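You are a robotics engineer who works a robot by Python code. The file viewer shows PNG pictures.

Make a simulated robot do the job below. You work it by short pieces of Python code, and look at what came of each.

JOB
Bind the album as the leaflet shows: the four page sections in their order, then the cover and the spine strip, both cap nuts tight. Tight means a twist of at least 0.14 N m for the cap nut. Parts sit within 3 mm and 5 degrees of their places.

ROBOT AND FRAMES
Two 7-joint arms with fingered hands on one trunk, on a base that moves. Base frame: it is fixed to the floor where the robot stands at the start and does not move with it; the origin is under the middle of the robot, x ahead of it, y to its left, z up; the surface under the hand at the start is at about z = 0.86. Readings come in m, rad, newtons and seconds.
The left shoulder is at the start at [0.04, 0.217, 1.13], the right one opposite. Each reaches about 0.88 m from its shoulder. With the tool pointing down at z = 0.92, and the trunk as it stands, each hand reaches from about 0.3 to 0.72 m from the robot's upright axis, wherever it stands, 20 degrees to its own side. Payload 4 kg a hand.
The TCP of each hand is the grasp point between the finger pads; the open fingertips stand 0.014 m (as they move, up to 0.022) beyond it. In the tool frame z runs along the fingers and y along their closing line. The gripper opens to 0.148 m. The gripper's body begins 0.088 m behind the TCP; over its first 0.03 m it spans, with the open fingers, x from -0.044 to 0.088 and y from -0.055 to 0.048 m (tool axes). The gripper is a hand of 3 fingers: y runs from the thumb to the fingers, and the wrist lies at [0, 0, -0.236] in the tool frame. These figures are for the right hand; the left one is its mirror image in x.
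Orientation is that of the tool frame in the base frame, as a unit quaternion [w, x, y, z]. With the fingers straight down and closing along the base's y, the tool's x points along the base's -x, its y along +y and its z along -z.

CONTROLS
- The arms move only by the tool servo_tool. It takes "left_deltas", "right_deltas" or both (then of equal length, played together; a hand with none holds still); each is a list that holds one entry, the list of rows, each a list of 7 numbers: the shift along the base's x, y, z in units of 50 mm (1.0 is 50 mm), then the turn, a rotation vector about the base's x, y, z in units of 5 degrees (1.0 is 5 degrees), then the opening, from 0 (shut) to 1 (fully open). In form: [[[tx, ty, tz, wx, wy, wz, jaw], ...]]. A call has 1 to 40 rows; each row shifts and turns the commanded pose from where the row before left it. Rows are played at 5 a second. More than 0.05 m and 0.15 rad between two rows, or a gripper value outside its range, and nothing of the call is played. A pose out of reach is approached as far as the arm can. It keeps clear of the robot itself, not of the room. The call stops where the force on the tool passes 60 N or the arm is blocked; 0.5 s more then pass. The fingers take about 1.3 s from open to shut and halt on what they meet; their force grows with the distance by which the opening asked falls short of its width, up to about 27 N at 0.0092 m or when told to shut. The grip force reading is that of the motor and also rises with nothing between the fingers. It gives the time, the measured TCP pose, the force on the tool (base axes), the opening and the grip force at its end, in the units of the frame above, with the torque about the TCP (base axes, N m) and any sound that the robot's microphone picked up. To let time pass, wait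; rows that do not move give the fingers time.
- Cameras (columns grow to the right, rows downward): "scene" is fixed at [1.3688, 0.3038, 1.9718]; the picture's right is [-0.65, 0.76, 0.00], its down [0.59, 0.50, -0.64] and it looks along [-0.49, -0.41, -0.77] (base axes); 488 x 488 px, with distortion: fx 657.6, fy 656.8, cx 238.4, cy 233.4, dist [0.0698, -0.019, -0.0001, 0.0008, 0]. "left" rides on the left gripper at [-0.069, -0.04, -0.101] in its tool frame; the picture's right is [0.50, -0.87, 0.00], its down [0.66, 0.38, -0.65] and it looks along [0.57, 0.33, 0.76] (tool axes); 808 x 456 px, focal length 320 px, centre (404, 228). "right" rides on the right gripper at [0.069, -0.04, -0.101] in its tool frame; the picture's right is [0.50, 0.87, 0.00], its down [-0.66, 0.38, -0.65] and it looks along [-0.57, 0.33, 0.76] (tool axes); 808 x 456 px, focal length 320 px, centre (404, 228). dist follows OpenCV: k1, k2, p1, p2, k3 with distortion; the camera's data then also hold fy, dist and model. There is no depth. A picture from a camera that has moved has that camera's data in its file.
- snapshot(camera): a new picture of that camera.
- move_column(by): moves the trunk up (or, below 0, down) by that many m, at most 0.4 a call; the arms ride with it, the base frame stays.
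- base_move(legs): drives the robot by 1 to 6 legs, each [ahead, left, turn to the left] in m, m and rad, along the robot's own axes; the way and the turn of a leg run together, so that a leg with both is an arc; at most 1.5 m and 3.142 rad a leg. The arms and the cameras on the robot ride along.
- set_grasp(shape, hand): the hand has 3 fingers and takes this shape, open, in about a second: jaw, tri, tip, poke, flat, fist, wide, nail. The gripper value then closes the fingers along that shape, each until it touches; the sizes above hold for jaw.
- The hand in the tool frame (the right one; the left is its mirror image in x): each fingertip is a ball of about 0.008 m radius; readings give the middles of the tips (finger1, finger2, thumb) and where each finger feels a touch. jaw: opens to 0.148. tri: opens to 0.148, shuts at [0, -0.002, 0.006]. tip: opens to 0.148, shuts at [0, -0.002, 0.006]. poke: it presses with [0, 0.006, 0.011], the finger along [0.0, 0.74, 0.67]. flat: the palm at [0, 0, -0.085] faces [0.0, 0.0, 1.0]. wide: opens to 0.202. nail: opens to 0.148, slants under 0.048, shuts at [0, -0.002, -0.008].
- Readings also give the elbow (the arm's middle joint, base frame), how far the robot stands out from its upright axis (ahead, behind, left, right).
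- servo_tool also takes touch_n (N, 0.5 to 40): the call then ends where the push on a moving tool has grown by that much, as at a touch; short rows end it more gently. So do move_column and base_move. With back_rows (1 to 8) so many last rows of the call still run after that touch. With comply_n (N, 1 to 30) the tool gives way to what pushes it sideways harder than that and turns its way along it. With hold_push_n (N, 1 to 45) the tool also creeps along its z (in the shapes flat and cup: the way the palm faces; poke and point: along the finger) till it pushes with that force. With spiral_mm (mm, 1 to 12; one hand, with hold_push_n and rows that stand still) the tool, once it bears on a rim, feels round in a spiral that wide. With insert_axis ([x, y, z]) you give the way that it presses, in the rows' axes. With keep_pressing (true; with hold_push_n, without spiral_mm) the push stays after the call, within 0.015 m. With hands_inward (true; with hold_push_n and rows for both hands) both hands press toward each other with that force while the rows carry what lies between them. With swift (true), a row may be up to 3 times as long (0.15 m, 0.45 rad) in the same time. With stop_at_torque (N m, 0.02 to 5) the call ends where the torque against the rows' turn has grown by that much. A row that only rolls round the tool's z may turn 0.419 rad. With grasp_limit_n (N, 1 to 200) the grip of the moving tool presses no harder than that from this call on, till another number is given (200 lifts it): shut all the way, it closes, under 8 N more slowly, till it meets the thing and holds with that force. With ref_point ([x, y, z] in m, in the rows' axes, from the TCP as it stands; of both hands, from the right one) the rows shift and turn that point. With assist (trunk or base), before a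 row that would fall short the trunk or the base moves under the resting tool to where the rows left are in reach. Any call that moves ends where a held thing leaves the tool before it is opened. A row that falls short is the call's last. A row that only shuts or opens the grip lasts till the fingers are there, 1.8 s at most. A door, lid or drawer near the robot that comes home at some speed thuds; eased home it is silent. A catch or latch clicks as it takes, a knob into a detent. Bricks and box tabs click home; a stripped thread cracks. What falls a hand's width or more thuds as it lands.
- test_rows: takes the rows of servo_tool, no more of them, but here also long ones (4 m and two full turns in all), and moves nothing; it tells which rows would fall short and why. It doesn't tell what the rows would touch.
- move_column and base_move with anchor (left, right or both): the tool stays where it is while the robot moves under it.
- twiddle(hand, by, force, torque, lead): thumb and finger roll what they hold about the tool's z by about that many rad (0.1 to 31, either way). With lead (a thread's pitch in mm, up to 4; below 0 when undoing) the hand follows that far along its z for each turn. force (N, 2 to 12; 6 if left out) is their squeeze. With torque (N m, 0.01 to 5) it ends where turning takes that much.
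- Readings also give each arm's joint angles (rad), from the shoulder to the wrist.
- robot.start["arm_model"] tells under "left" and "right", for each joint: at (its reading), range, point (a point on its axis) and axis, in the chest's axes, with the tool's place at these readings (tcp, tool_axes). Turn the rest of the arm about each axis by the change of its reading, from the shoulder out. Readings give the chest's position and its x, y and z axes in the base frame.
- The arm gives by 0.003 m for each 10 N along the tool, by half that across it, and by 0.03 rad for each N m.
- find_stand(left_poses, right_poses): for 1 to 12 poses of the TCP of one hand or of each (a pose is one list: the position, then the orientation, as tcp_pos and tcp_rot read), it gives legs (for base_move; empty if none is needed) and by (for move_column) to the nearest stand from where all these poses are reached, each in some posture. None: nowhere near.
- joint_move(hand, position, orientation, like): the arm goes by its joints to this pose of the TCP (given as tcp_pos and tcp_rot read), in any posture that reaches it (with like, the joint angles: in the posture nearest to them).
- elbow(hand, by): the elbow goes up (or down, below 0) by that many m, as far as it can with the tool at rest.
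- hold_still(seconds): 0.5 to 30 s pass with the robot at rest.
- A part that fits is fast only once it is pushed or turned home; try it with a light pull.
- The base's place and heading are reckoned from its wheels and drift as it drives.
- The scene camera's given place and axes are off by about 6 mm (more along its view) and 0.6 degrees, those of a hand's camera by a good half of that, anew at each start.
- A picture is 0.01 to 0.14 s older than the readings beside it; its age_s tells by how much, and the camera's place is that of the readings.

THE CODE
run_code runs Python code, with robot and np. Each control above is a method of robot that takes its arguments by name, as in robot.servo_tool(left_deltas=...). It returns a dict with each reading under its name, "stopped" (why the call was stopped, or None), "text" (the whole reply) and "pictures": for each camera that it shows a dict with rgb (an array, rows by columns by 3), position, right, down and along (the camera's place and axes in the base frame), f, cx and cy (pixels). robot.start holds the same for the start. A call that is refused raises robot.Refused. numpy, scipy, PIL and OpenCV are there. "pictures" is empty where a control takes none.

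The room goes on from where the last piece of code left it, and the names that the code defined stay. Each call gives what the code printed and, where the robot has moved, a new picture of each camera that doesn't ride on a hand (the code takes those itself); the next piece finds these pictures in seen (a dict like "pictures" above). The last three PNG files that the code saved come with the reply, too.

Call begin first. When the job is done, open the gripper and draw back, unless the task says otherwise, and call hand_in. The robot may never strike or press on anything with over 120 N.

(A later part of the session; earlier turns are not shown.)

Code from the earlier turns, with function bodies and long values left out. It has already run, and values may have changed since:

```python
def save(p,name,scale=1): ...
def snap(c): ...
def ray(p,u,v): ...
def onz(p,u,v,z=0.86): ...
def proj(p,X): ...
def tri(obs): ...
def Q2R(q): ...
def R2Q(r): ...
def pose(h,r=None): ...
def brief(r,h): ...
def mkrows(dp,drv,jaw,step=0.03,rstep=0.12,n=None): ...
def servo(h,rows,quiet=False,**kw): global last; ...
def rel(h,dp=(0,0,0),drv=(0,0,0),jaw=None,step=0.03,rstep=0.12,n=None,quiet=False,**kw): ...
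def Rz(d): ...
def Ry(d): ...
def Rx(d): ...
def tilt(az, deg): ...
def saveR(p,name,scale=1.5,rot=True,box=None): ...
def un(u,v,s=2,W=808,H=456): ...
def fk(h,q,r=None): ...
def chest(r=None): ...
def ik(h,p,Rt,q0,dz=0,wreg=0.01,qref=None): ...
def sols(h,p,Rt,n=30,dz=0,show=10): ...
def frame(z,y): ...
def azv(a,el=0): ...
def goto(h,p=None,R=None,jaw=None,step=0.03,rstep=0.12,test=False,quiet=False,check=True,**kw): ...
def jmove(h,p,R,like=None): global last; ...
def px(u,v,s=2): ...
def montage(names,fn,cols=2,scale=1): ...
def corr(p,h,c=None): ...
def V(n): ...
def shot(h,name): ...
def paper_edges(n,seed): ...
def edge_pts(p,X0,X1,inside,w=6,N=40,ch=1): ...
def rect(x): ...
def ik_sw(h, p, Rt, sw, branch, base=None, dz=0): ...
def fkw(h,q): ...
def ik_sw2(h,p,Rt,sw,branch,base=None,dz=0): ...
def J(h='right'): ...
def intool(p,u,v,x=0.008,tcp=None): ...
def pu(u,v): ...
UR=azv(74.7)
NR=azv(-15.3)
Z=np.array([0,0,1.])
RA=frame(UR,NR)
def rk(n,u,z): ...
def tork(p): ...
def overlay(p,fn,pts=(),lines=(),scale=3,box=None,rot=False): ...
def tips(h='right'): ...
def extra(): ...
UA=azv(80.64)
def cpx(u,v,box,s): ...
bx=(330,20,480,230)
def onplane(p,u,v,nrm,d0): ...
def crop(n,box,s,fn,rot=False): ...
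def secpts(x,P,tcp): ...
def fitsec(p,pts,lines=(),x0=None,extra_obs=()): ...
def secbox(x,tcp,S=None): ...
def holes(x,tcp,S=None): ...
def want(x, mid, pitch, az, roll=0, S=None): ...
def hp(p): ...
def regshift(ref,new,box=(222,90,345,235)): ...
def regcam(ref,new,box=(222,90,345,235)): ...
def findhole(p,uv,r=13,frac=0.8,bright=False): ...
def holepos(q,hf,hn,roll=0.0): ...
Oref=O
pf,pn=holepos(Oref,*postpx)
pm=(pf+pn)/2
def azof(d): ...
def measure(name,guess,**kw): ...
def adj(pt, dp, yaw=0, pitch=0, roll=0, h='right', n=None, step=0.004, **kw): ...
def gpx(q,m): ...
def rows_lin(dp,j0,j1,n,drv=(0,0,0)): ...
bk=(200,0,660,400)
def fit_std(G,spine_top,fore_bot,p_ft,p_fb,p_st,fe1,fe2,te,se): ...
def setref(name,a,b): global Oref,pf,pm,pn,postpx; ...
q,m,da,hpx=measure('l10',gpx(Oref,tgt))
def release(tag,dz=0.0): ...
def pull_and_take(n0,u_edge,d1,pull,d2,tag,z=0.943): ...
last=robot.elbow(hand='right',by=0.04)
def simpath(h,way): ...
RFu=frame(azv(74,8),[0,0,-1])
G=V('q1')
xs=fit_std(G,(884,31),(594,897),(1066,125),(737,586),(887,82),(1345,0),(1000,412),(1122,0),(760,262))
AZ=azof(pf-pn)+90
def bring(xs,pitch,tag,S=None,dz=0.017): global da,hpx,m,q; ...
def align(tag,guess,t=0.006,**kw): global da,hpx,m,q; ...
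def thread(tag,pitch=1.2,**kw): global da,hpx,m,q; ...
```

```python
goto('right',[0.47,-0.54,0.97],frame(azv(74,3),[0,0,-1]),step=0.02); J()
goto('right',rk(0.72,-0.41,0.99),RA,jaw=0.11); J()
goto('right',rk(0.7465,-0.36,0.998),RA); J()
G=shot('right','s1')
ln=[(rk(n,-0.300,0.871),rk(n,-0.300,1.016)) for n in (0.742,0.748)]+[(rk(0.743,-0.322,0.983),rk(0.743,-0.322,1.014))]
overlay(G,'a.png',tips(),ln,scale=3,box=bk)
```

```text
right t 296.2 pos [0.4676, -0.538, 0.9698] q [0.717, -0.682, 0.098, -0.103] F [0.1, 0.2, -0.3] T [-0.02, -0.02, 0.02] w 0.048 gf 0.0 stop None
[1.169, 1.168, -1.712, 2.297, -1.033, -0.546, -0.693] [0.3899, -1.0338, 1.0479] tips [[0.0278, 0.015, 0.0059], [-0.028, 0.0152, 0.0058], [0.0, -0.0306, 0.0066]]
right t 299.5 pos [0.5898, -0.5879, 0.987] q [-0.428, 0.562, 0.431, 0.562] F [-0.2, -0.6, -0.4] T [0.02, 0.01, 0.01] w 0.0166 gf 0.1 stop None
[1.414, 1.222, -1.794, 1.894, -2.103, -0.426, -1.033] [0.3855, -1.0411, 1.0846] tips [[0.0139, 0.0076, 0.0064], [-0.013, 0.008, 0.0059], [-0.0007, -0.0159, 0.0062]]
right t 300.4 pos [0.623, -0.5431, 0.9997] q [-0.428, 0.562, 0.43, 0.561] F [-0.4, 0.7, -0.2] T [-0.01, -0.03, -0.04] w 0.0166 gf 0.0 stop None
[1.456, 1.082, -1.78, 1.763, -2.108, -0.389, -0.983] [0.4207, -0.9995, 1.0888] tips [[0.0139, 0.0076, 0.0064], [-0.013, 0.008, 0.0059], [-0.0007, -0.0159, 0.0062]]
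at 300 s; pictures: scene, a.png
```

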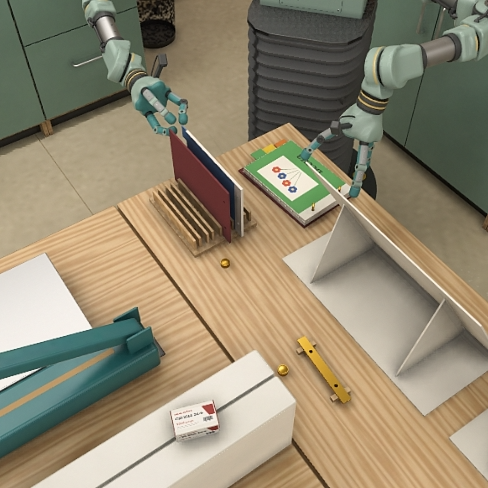

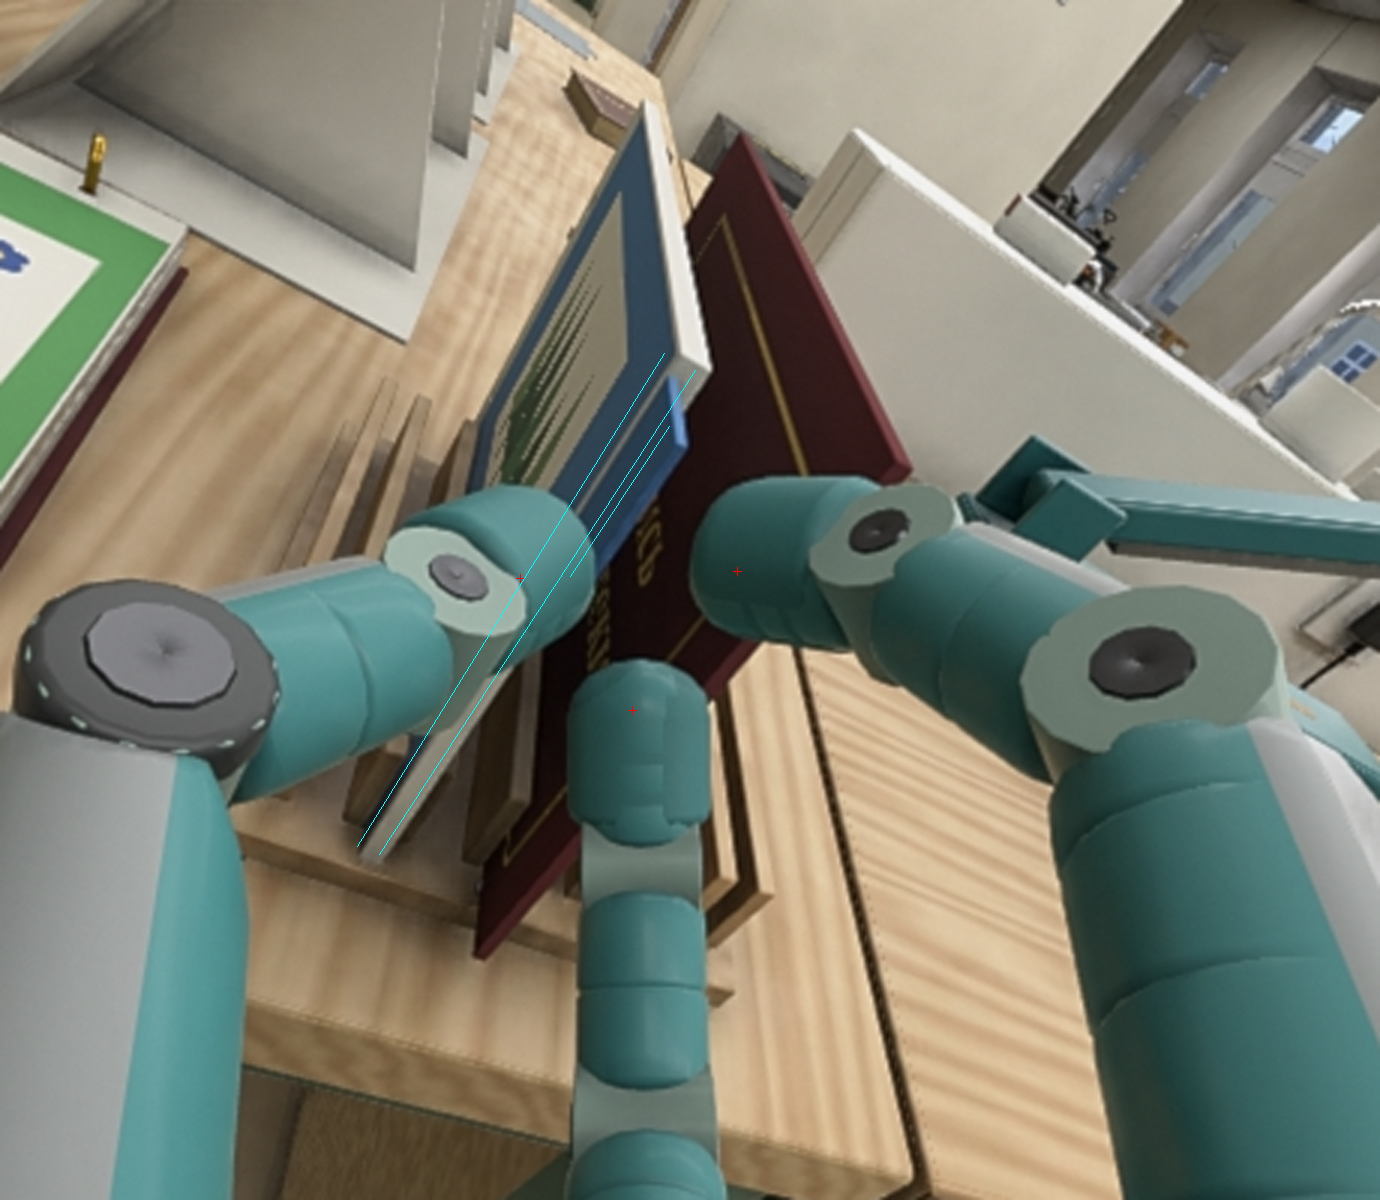

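```python
print(tork(pose('right')[0]))
goto('right',rk(0.7482,-0.335,0.998),RA,step=0.006)
goto('right',rk(0.7482,-0.318,0.998),RA,step=0.005,touch_n=2); extra(); print(tork(pose('right')[0]))
shot('right','s2')
rel('right',jaw=0.0,n=1,grasp_limit_n=15); rel('right',n=2); extra(); J()
shot('right','s3')
assert last['right_width']>0.002
rel('right',-UR*0.066+Z*0.001,step=0.005,touch_n=6); extra(); print(tork(pose('right')[0]))
shot('right','s4'); montage(['s2','s3','s4'],'a.png')
```

```text
[ 0.7442 -0.3595  0.9997]
right t 302.1 pos [0.6332, -0.5193, 0.9976] q [-0.431, 0.561, 0.426, 0.564] F [-0.1, -0.4, 0.5] T [0.02, 0.02, 0.01] w 0.0166 gf 0.0 stop None
right t 303.5 pos [0.6397, -0.5044, 0.9982] q [-0.428, 0.564, 0.429, 0.561] F [-0.3, 0.1, 0.0] T [-0.01, -0.02, -0.02] w 0.0166 gf 0.2 stop None
[]
[ 0.7501 -0.3177  0.9982]
right t 304.7 pos [0.6401, -0.5041, 0.9977] q [-0.429, 0.564, 0.429, 0.56] F [0.4, 1.1, -0.1] T [-0.03, -0.02, 0.01] w 0.0023 gf 15.0 stop None
right t 305.2 pos [0.64, -0.5042, 0.9977] q [-0.429, 0.564, 0.43, 0.56] F [0.3, 0.6, 0.4] T [-0.04, 0.0, -0.01] w 0.0023 gf 15.0 stop None
['left_mean force: [-0.25, -0.31, 0.36]', 'right_mean force: [0.22, 0.85, -0.13]', 'right_touch: [-, -, [-0.0002, -0.0025, 0.0062]]']
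[1.438, 0.972, -1.747, 1.672, -2.087, -0.36, -1.002] [0.4394, -0.9649, 1.0812] tips [[0.0048, 0.0045, 0.005], [-0.0059, 0.0037, 0.0052], [-0.0003, -0.0081, 0.006]]
right t 308.5 pos [0.6219, -0.5685, 0.9996] q [-0.429, 0.563, 0.429, 0.561] F [-0.2, 0.3, -0.2] T [-0.05, 0.0, 0.02] w 0.0023 gf 15.5 stop None
['right_touch: [-, -, [0.0002, -0.003, 0.0065]]']
[ 0.7499 -0.3842  0.9996]
at 308 s; pictures: scene, a.png
```

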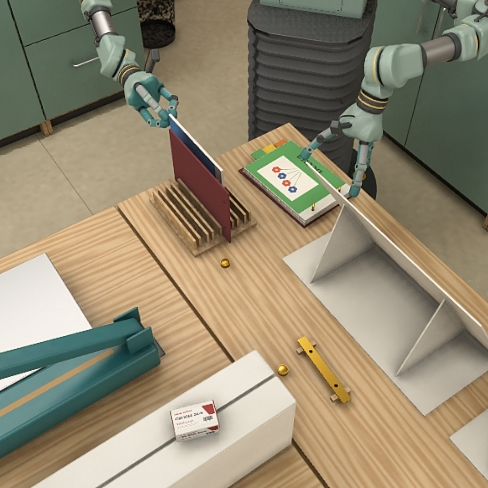

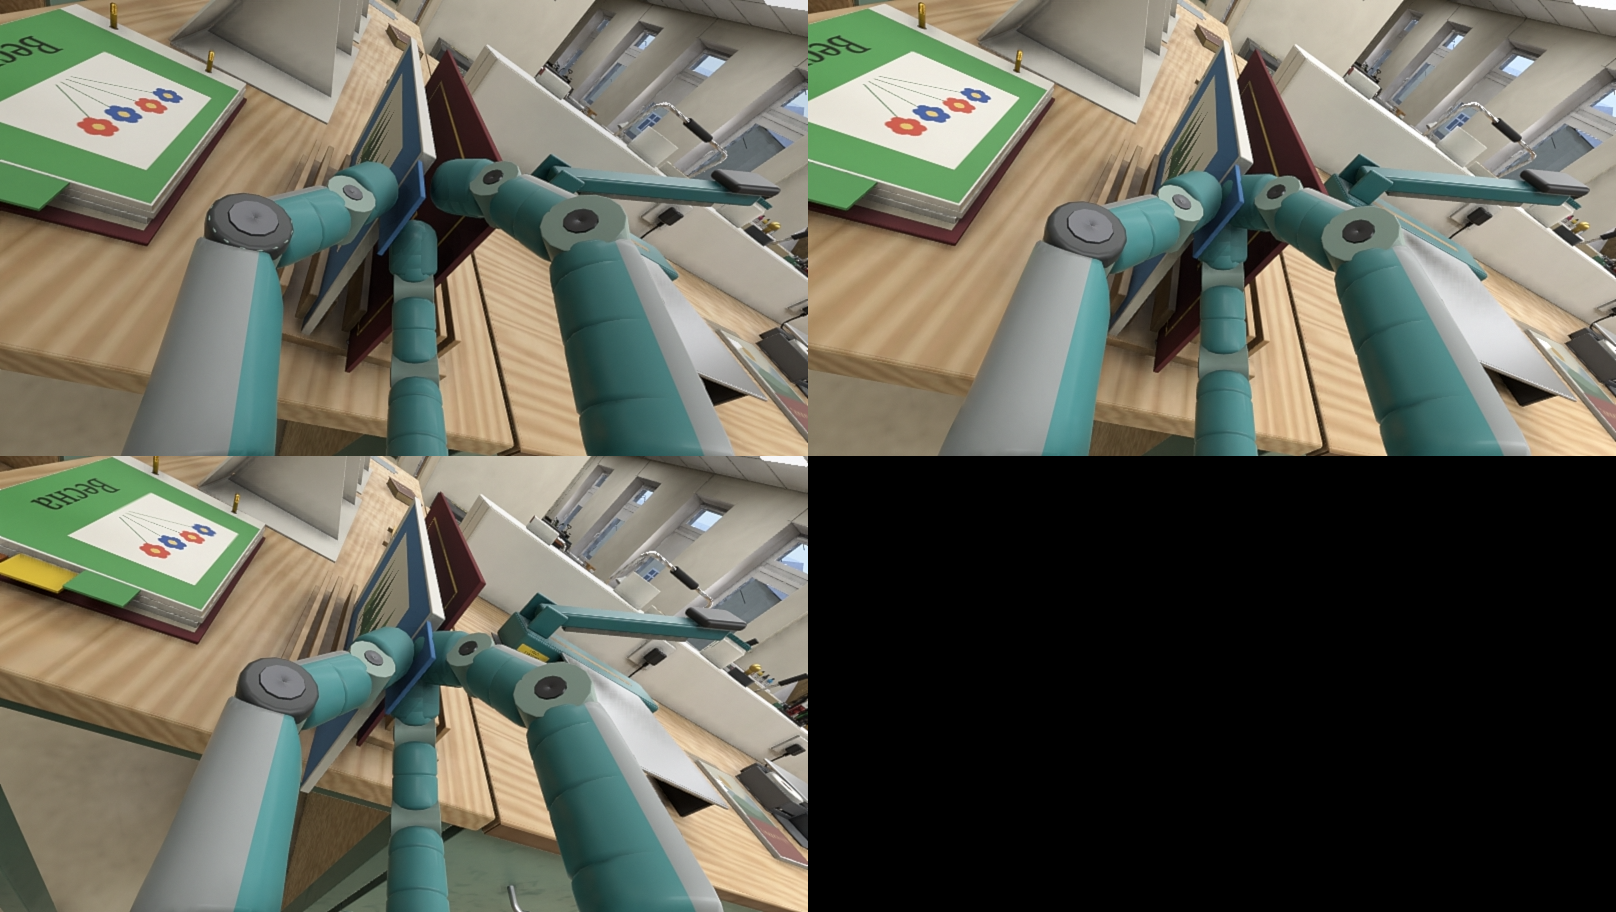

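```python
rel('right',jaw=0.14,n=1,grasp_limit_n=200)
goto('right',rk(0.7505,-0.387,0.943),RA,step=0.006,touch_n=2); extra()
goto('right',rk(0.7505,-0.321,0.943),RA,step=0.006,touch_n=2); extra(); print(tork(pose('right')[0]))
assert last['stopped'] is None
shot('right','s5')
rel('right',jaw=0.0,n=1); rel('right',n=3); extra()
rel('right',Z*0.012-UR*0.002,step=0.003)
rel('right',Z*0.055-UR*0.008,step=0.008,touch_n=4); extra(); J()
shot('right','s6'); montage(['s5','s6'],'c.png')
last=robot.elbow(hand='right',by=0.03); J()
goto('right',[0.495,-0.52,1.01],frame(azv(74.7,8),NR),step=0.015); J()
goto('right',[0.46,-0.52,0.98],RFu,rstep=0.08); J(); extra()
G=shot('right','t1');O=shot('left','t2')
overlay(G,'a.png',scale=2);overlay(O,'b.png',scale=5,box=bx)
```

```text
right t 309.6 pos [0.622, -0.5689, 0.9991] q [-0.429, 0.563, 0.429, 0.561] F [-0.1, -0.1, 0.5] T [-0.01, 0.0, 0.03] w 0.0209 gf 0.0 stop None
right t 312.3 pos [0.6213, -0.5689, 0.945] q [-0.429, 0.563, 0.429, 0.56] F [-0.5, 0.7, -0.2] T [-0.03, -0.02, 0.0] w 0.0218 gf 0.2 stop None
[]
right t 315.2 pos [0.6392, -0.5075, 0.9428] q [-0.43, 0.56, 0.43, 0.563] F [0.0, 0.0, 0.3] T [0.03, 0.02, 0.0] w 0.0218 gf 0.1 stop None
[]
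[ 0.7505 -0.3208  0.9428]
right t 316.4 pos [0.6389, -0.5074, 0.9429] q [-0.43, 0.561, 0.429, 0.563] F [-0.8, 0.3, 1.1] T [-0.01, -0.01, 0.02] w 0.0084 gf 27.0 stop None
right t 317.2 pos [0.6389, -0.5072, 0.9429] q [-0.428, 0.561, 0.428, 0.564] F [0.4, 0.6, 1.0] T [0.0, 0.0, -0.01] w 0.0086 gf 26.9 stop None
['left_mean force: [-0.15, -0.07, -0.03]', 'right_mean force: [0.03, 0.59, 0.69]', 'right_touch: [-, -, [-0.0003, -0.0064, 0.0048]]']
right t 318.5 pos [0.6371, -0.5116, 0.954] q [-0.429, 0.562, 0.429, 0.563] F [-0.7, -1.4, -0.9] T [-0.04, -0.01, 0.03] w 0.0086 gf 27.0 stop None
right t 321.1 pos [0.636, -0.5181, 1.0088] q [-0.429, 0.562, 0.429, 0.562] F [-0.4, 0.5, -1.5] T [-0.05, 0.0, -0.04] w 0.0086 gf 26.8 stop None
['right_touch: [-, -, [0.0005, -0.0066, 0.005]]']
[1.466, 1.012, -1.763, 1.702, -2.115, -0.367, -0.963] [0.4336, -0.9769, 1.088] tips [[0.0035, 0.0036, 0.0041], [-0.0063, 0.0037, 0.0026], [0.0005, -0.0125, 0.0048]]
[1.637, 0.979, -2.026, 1.7, -1.831, -0.501, -1.108] [0.4389, -0.9689, 1.1197] tips [[0.0035, 0.0036, 0.0041], [-0.0063, 0.0037, 0.0026], [0.0005, -0.0125, 0.0048]]
right t 324.9 pos [0.4927, -0.5201, 1.0134] q [-0.455, 0.522, 0.399, 0.601] F [0.3, 1.1, -1.8] T [-0.07, -0.02, 0.01] w 0.0087 gf 27.3 stop None
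[1.36, 1.114, -1.824, 2.224, -1.133, -0.606, -2.037] [0.406, -1.0119, 1.0711] tips [[0.0035, 0.0036, 0.0041], [-0.0063, 0.0037, 0.0026], [0.0005, -0.0125, 0.0048]]
right t 329.5 pos [0.4648, -0.5191, 0.9769] q [0.747, -0.649, 0.094, -0.106] F [0.3, -0.9, -2.5] T [-0.08, 0.02, 0.03] w 0.0086 gf 27.2 stop None
[0.995, 1.1, -1.539, 2.265, -1.11, -0.572, -0.675] [0.3908, -1.0176, 1.013] tips [[0.0035, 0.0036, 0.0041], [-0.0063, 0.0037, 0.0026], [0.0005, -0.0125, 0.0048]]
['right_touch: [-, -, [0.0002, -0.0072, 0.0042]]']
at 329 s; pictures: scene, c.png, a.png, b.png
```

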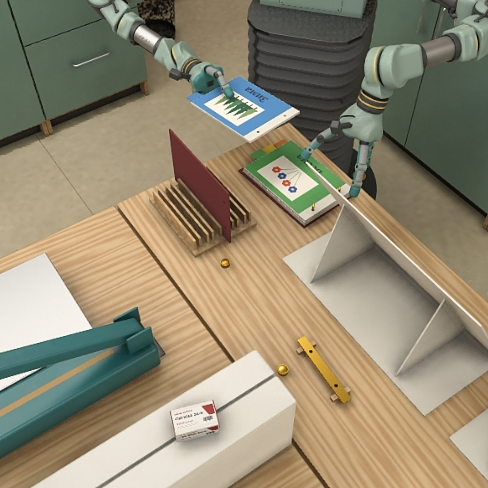

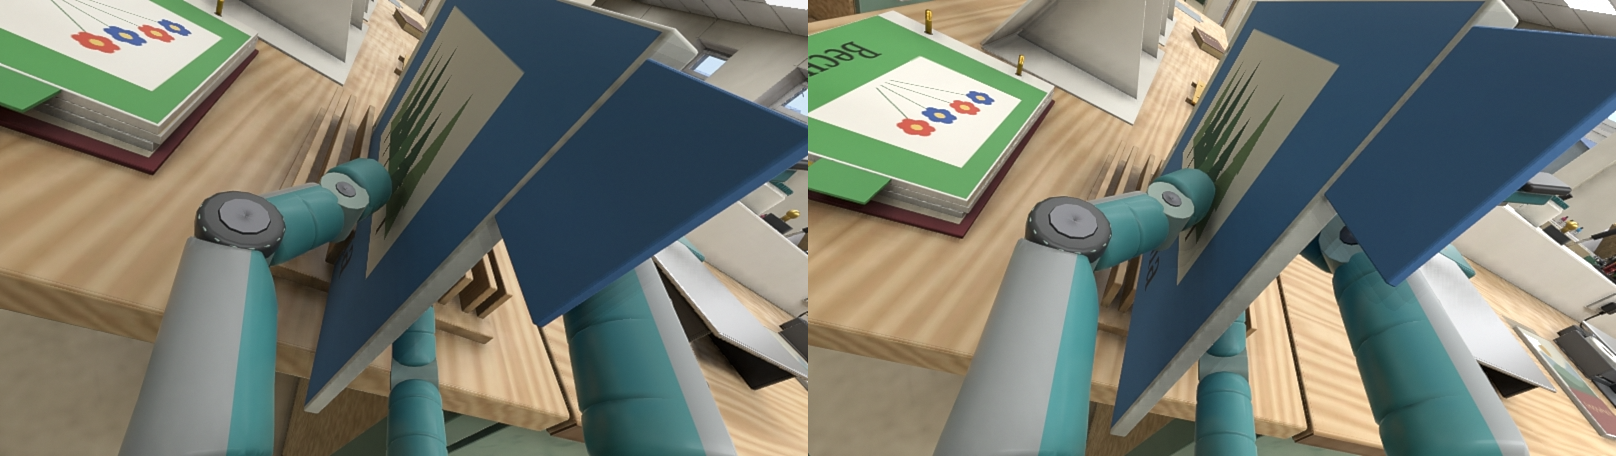

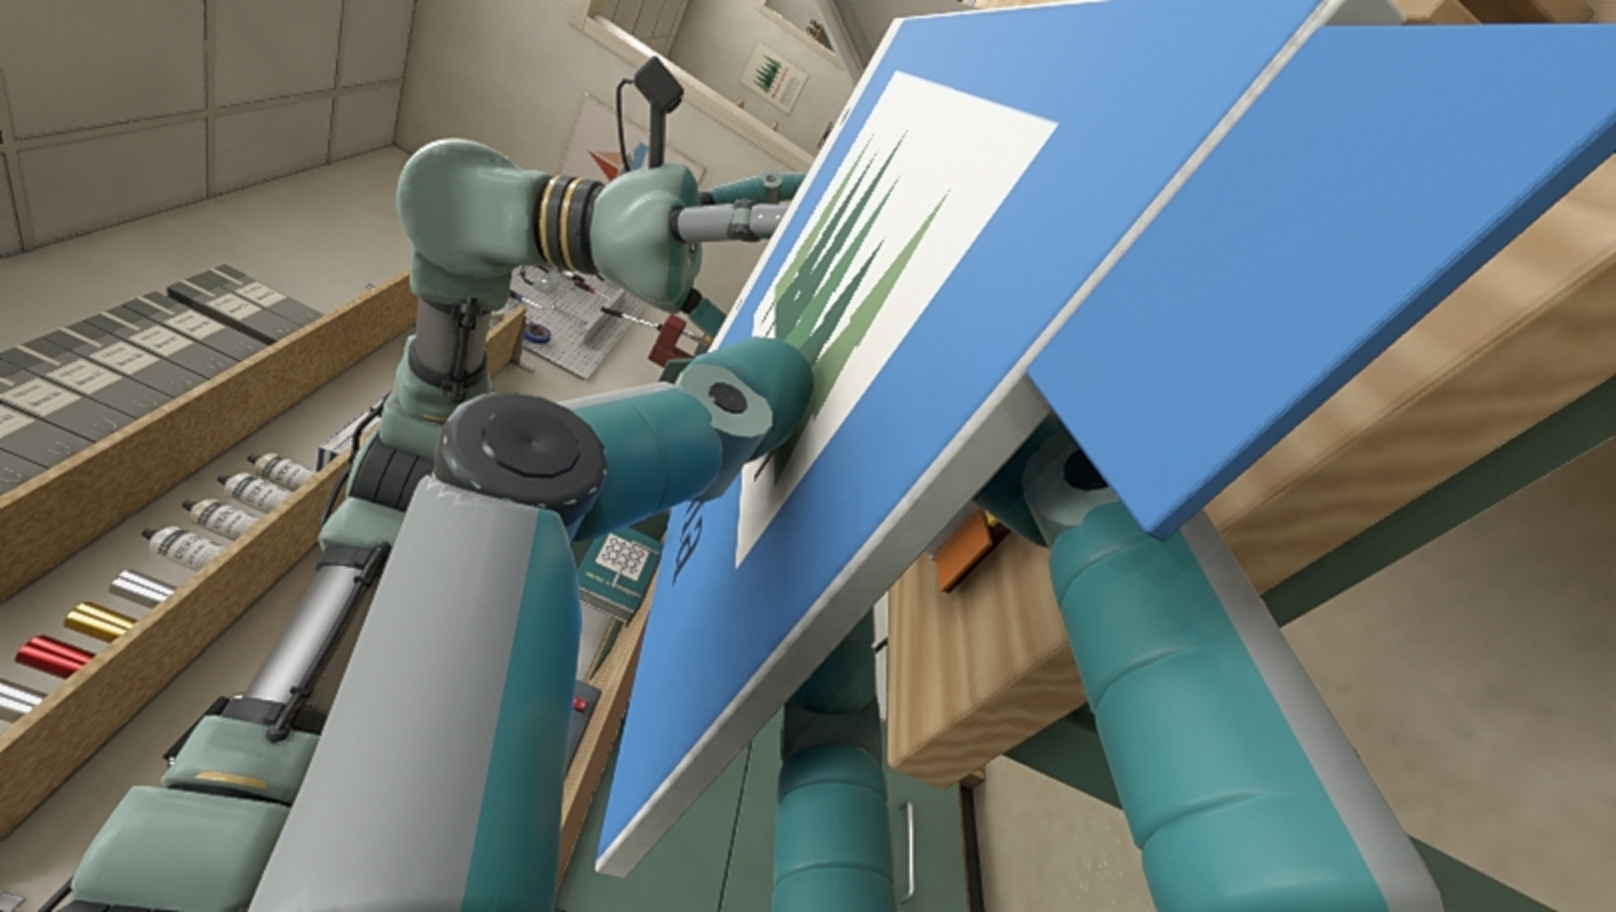

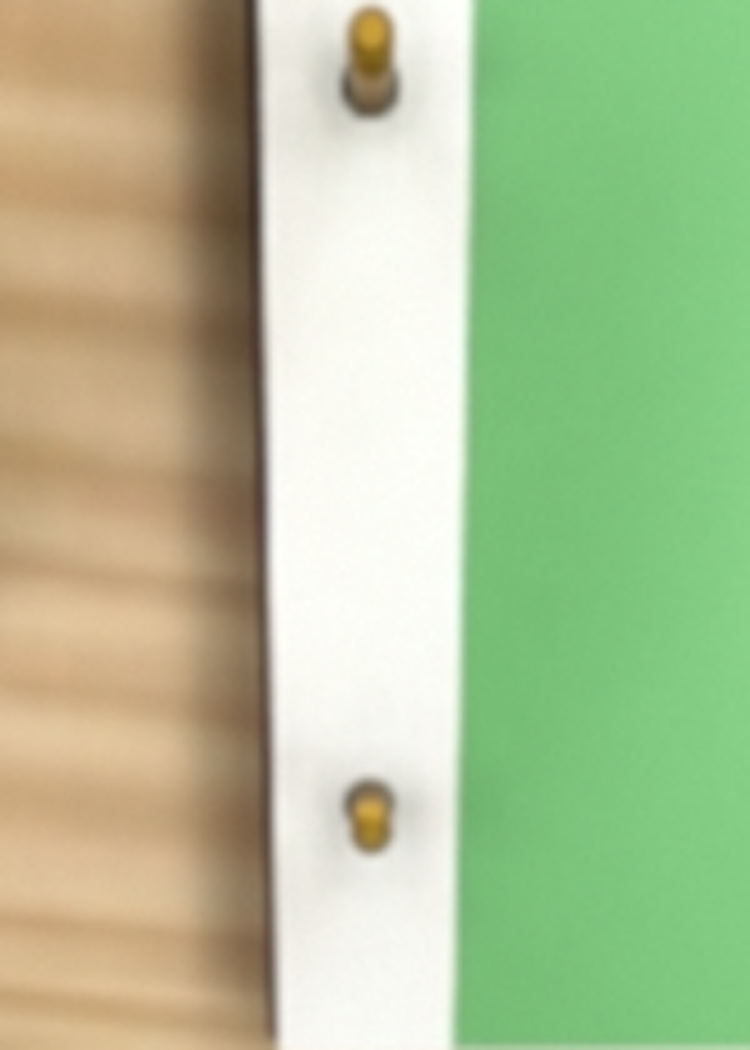

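```python
last=robot.elbow(hand='right',by=0.04); J()
G=V('t1')
xs=fit_std(G,(894,19),(596,866),(1058,125),(736,570),(895,71),(1328,0),(1000,393),(1115,0),(760,263))
setref('t2',(371,31),(371,832))
AZ=azof(pf-pn)+90
bring(xs,7.3,'t3')
```

```text
[1.299, 1.079, -1.92, 2.269, -1.094, -0.771, -0.532] [0.4113, -1.0041, 1.056] tips [[0.0035, 0.0036, 0.0041], [-0.0063, 0.0037, 0.0026], [0.0005, -0.0125, 0.0048]]
fit [ 0.0092 -0.0079 -0.051 ] [-1.7124 -7.3223  1.3209] res [ 0.1  0.3  0.3  0.4 -0.2  0.3  0.3 -0.1  0.4 -0.1 -0.6  1.1  0.3 -0.6]
posts [ 0.5464 -0.2063  0.9006] [ 0.4676 -0.1922  0.9006] 79.84981532863868
right t 332.5 pos [0.4585, -0.4442, 0.9419] q [-0.664, 0.733, -0.098, 0.114] F [-0.5, 0.5, -2.3] T [-0.08, 0.03, 0.01] w 0.0086 gf 27.3 stop None
[1.447, 0.831, -2.012, 2.257, -0.478, -0.833, -0.963] [0.456, -0.9201, 1.0728] tips [[0.0035, 0.0036, 0.0041], [-0.0063, 0.0037, 0.0026], [-0.0002, -0.0111, 0.005]]
right t 337.8 pos [0.4804, -0.349, 0.9285] q [-0.664, 0.733, -0.098, 0.113] F [0.2, -0.7, -0.1] T [-0.05, 0.0, 0.05] w 0.0086 gf 26.8 stop None
[1.442, 0.564, -1.963, 1.993, -0.393, -0.827, -0.932] [0.4724, -0.8256, 1.0605] tips [[0.0035, 0.0036, 0.0041], [-0.0063, 0.0037, 0.0026], [-0.0002, -0.0111, 0.005]]
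['right_touch: [-, -, [-0.0002, -0.0068, 0.0039]]']
at 338 s; pictures: scene, a.png
```

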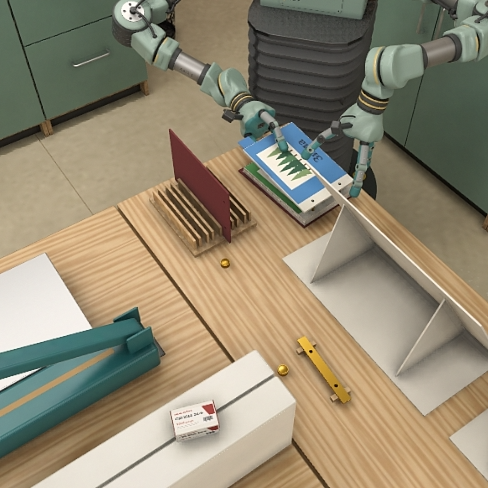

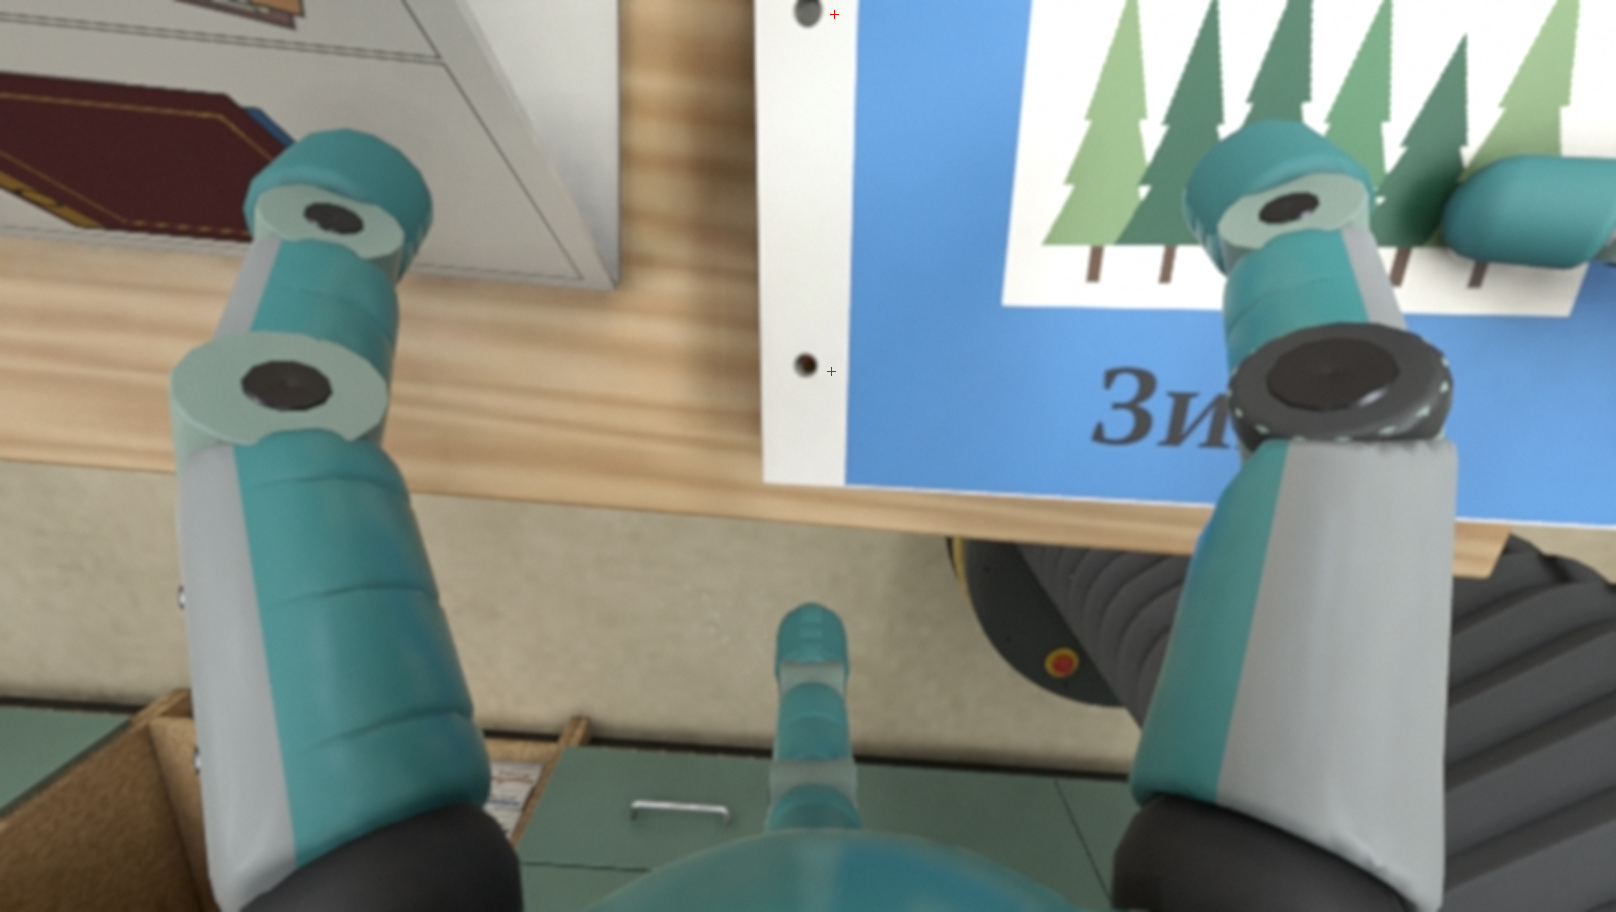

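```python
if align('t4',[px(807,11),px(805,364)]): thread('t5')
```

```text
reg [ 0.7234 -0.5223] cc 0.97
holes px [403.5   5.9] [402.4 182.1] dia 15.1 12.8 err n,u,z mm [ 4.35  0.91 12.99] yaw -0.42
right t 339.1 pos [0.477, -0.3478, 0.9273] q [-0.662, 0.735, -0.096, 0.111] F [0.4, -0.5, -1.2] T [-0.09, 0.01, 0.02] w 0.0086 gf 26.7 stop None
reg [ 0.6621 -0.5589] cc 0.97
holes px [403.7  17.2] [403.7 188.3] dia 15.6 12.4 err n,u,z mm [ 0.5   0.55 10.78] yaw 0.02
right t 340.3 pos [0.4767, -0.349, 0.9247] q [-0.662, 0.735, -0.095, 0.111] F [0.1, -0.2, -1.8] T [-0.07, -0.01, 0.0] w 0.0086 gf 27.1 stop None
reg [ 0.6697 -0.5586] cc 0.97
holes px [406.5  18.7] [406.  188.1] dia 15.2 12.4 err n,u,z mm [ 0.28 -0.73  9.18] yaw -0.03
right t 342.2 pos [0.477, -0.3487, 0.9163] q [-0.656, 0.74, -0.095, 0.11] F [0.9, 0.3, -1.4] T [-0.02, -0.01, 0.01] w 0.0086 gf 27.0 stop None
['right_touch: [-, -, [-0.0005, -0.0068, 0.0051]]']
reg [ 0.6351 -0.6082] cc 0.98
holes px [405.3  25.4] [405.  185.5] dia 15.0 12.1 err n,u,z mm [-0.16 -0.21 -0.32] yaw -0.04
at 342 s; pictures: scene, a.png, b.png, c.png
```

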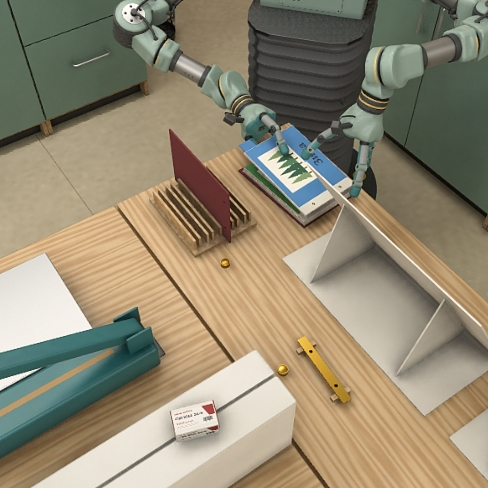

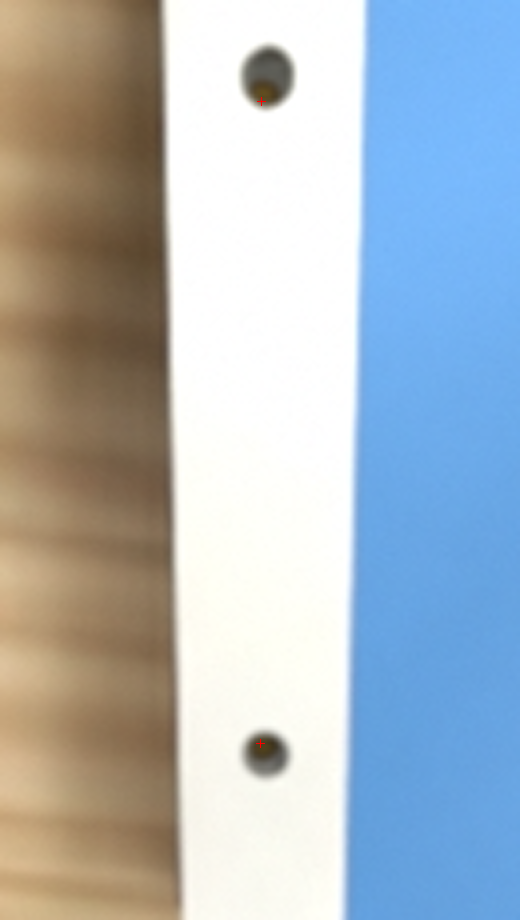

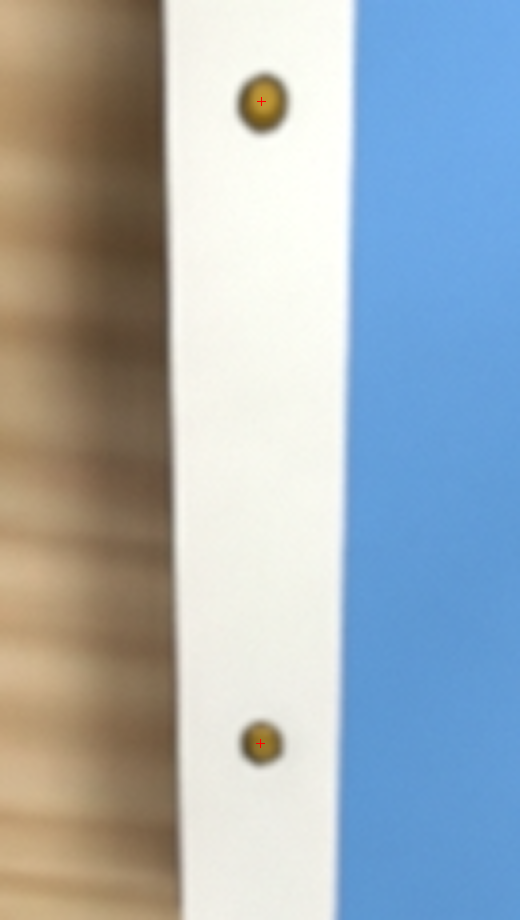

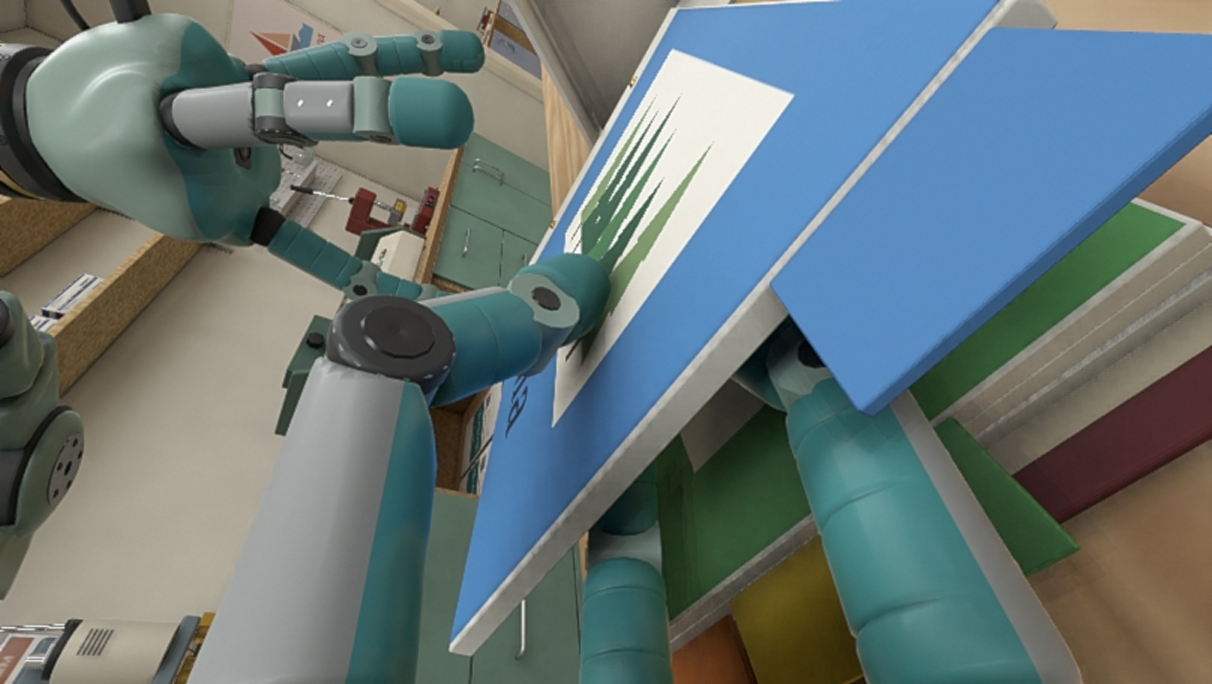

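```python
adj(m,Z*(-0.004),pitch=1.5,n=6,touch_n=3); extra()
release('u',-0.001)
```

```text
right t 343.8 pos [0.477, -0.3482, 0.9166] q [-0.646, 0.749, -0.094, 0.111] F [0.5, -0.7, -1.9] T [-0.07, -0.02, -0.03] w 0.0086 gf 27.3 stop None
['right_touch: [-, -, [0.0001, -0.0065, 0.0039]]']
right t 344.8 pos [0.4771, -0.348, 0.9168] q [-0.647, 0.749, -0.094, 0.111] F [0.0, -0.9, -1.2] T [0.0, 0.01, -0.03] w 0.0199 gf 0.0 stop None
right t 345.4 pos [0.4771, -0.3481, 0.9167] q [-0.646, 0.749, -0.094, 0.111] F [-0.3, -0.8, -0.2] T [-0.02, 0.0, -0.01] w 0.0193 gf 0.0 stop None
['left_mean force: [0.15, -0.08, 0.14]', 'right_mean force: [-0.1, -0.25, -1.06]', 'right_touch: [[0.0089, 0.0007, 0.0053], [-0.0108, -0.0003, 0.0037], -]']
right t 347.0 pos [0.4743, -0.3674, 0.9154] q [-0.646, 0.749, -0.094, 0.111] F [0.5, -0.3, -1.1] T [0.01, 0.01, 0.04] w 0.0373 gf 0.0 stop None
['right_touch: [[0.0249, 0.0074, 0.0062], -, -]']
right t 349.4 pos [0.4647, -0.4113, 0.9155] q [-0.646, 0.749, -0.094, 0.111] F [0.2, 0.5, -0.9] T [-0.05, -0.02, 0.01] w 0.0482 gf 0.0 stop None
['right_touch: [-, [-0.0298, 0.0118, 0.0156], -]']
right t 351.5 pos [0.4593, -0.4506, 0.9141] q [-0.647, 0.749, -0.094, 0.111] F [-0.3, 0.2, 0.4] T [-0.02, -0.02, -0.01] w 0.0481 gf 0.0 stop None
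[]
at 352 s; pictures: scene, a.png
```

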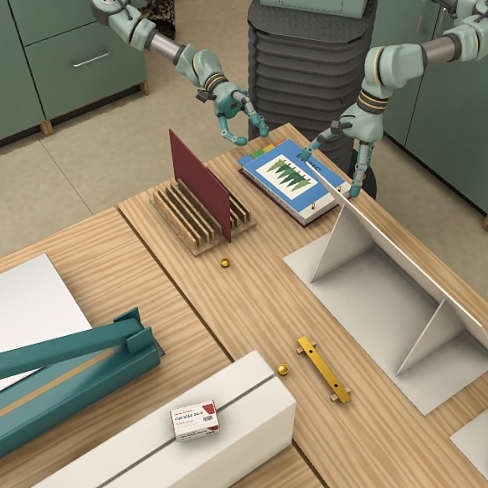

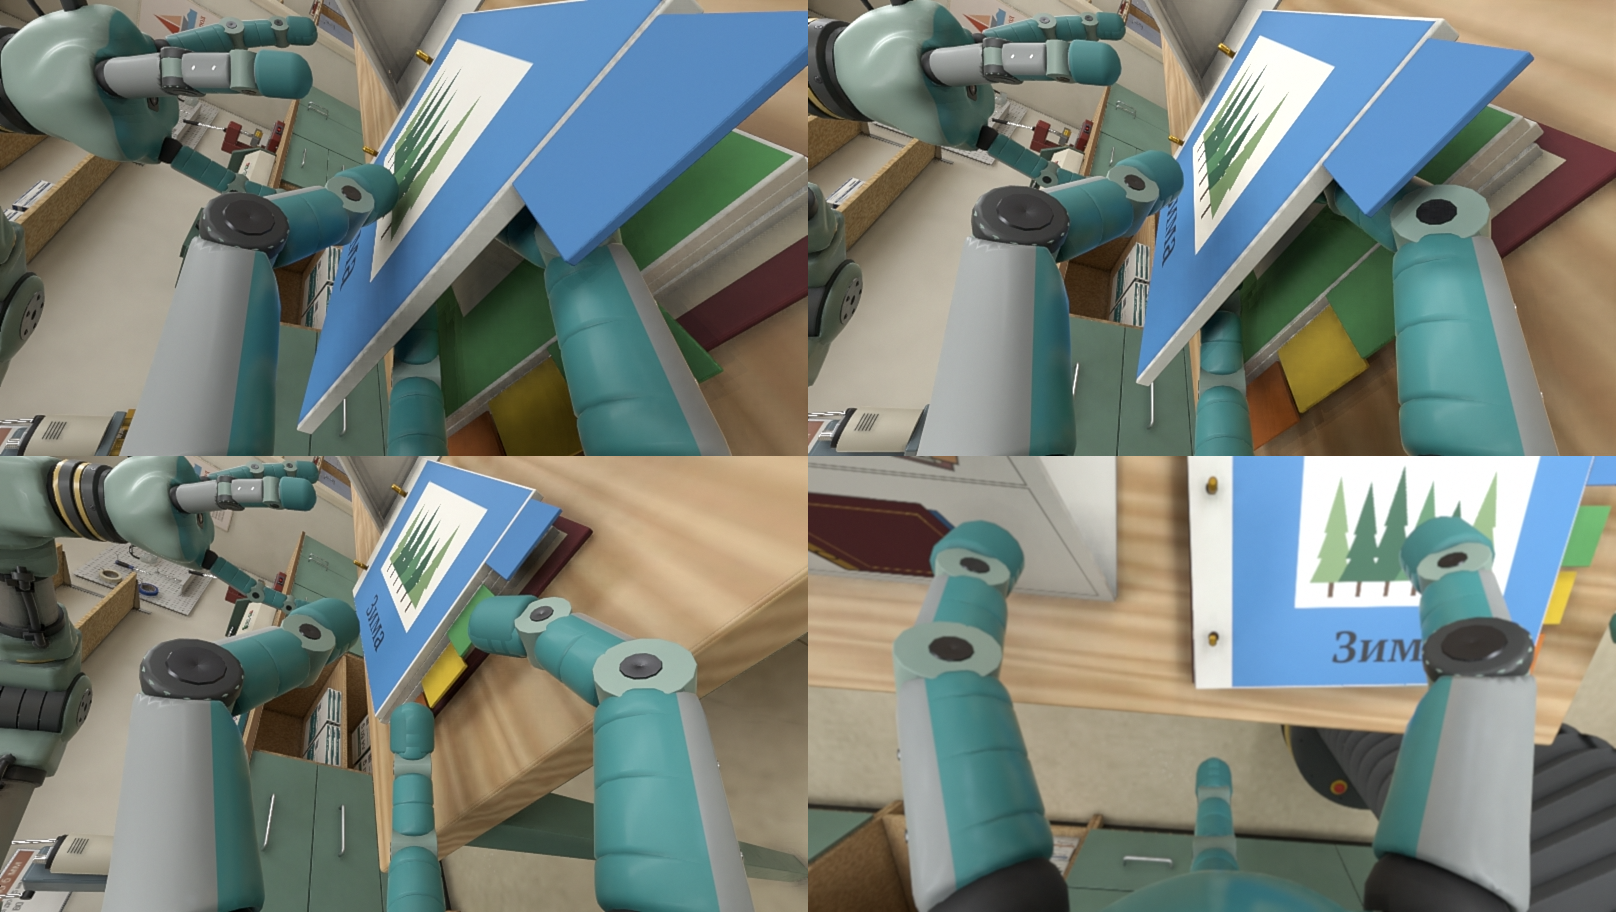

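```python
goto('right',[0.47,-0.54,0.97],frame(azv(74,3),[0,0,-1]),step=0.02); J()
goto('right',rk(0.72,-0.42,0.98),RA,jaw=0.14); J()
goto('right',rk(0.780,-0.372,0.948),RA); J(); print(tork(pose('right')[0]))
G=shot('right','v1')
ln=[(rk(n,-0.319,0.871),rk(n,-0.319,1.026)) for n in (0.776,0.780)]
overlay(G,'a.png',tips(),ln,scale=3,box=bk)
```

```text
right t 353.9 pos [0.473, -0.5407, 0.969] q [0.716, -0.685, 0.096, -0.1] F [0.5, 0.5, -0.4] T [-0.01, 0.03, 0.04] w 0.0481 gf 0.1 stop None
[1.288, 1.164, -1.855, 2.279, -1.093, -0.588, -0.588] [0.3937, -1.0288, 1.0629] tips [[0.0283, 0.0154, 0.0053], [-0.0269, 0.0158, 0.0062], [0.0001, -0.0319, 0.0056]]
right t 357.2 pos [0.582, -0.5939, 0.9825] q [-0.433, 0.559, 0.43, 0.561] F [0.6, -0.9, 0.4] T [0.02, -0.02, 0.02] w 0.0208 gf 0.1 stop None
[1.489, 1.23, -1.922, 1.906, -2.019, -0.497, -1.079] [0.3861, -1.0457, 1.0951] tips [[0.0166, 0.0094, 0.006], [-0.0163, 0.0087, 0.0065], [-0.0004, -0.0172, 0.0058]]
right t 358.4 pos [0.6532, -0.5642, 0.9471] q [-0.427, 0.562, 0.428, 0.564] F [-0.3, 0.9, 0.3] T [0.0, 0.0, -0.01] w 0.0208 gf 0.0 stop None
[1.473, 1.031, -1.955, 1.578, -2.056, -0.637, -0.897] [0.4271, -0.987, 1.0786] tips [[0.0166, 0.0094, 0.006], [-0.0163, 0.0087, 0.0065], [-0.0004, -0.0172, 0.0058]]
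[ 0.7789 -0.3718  0.9471]
at 358 s; pictures: scene, a.png
```

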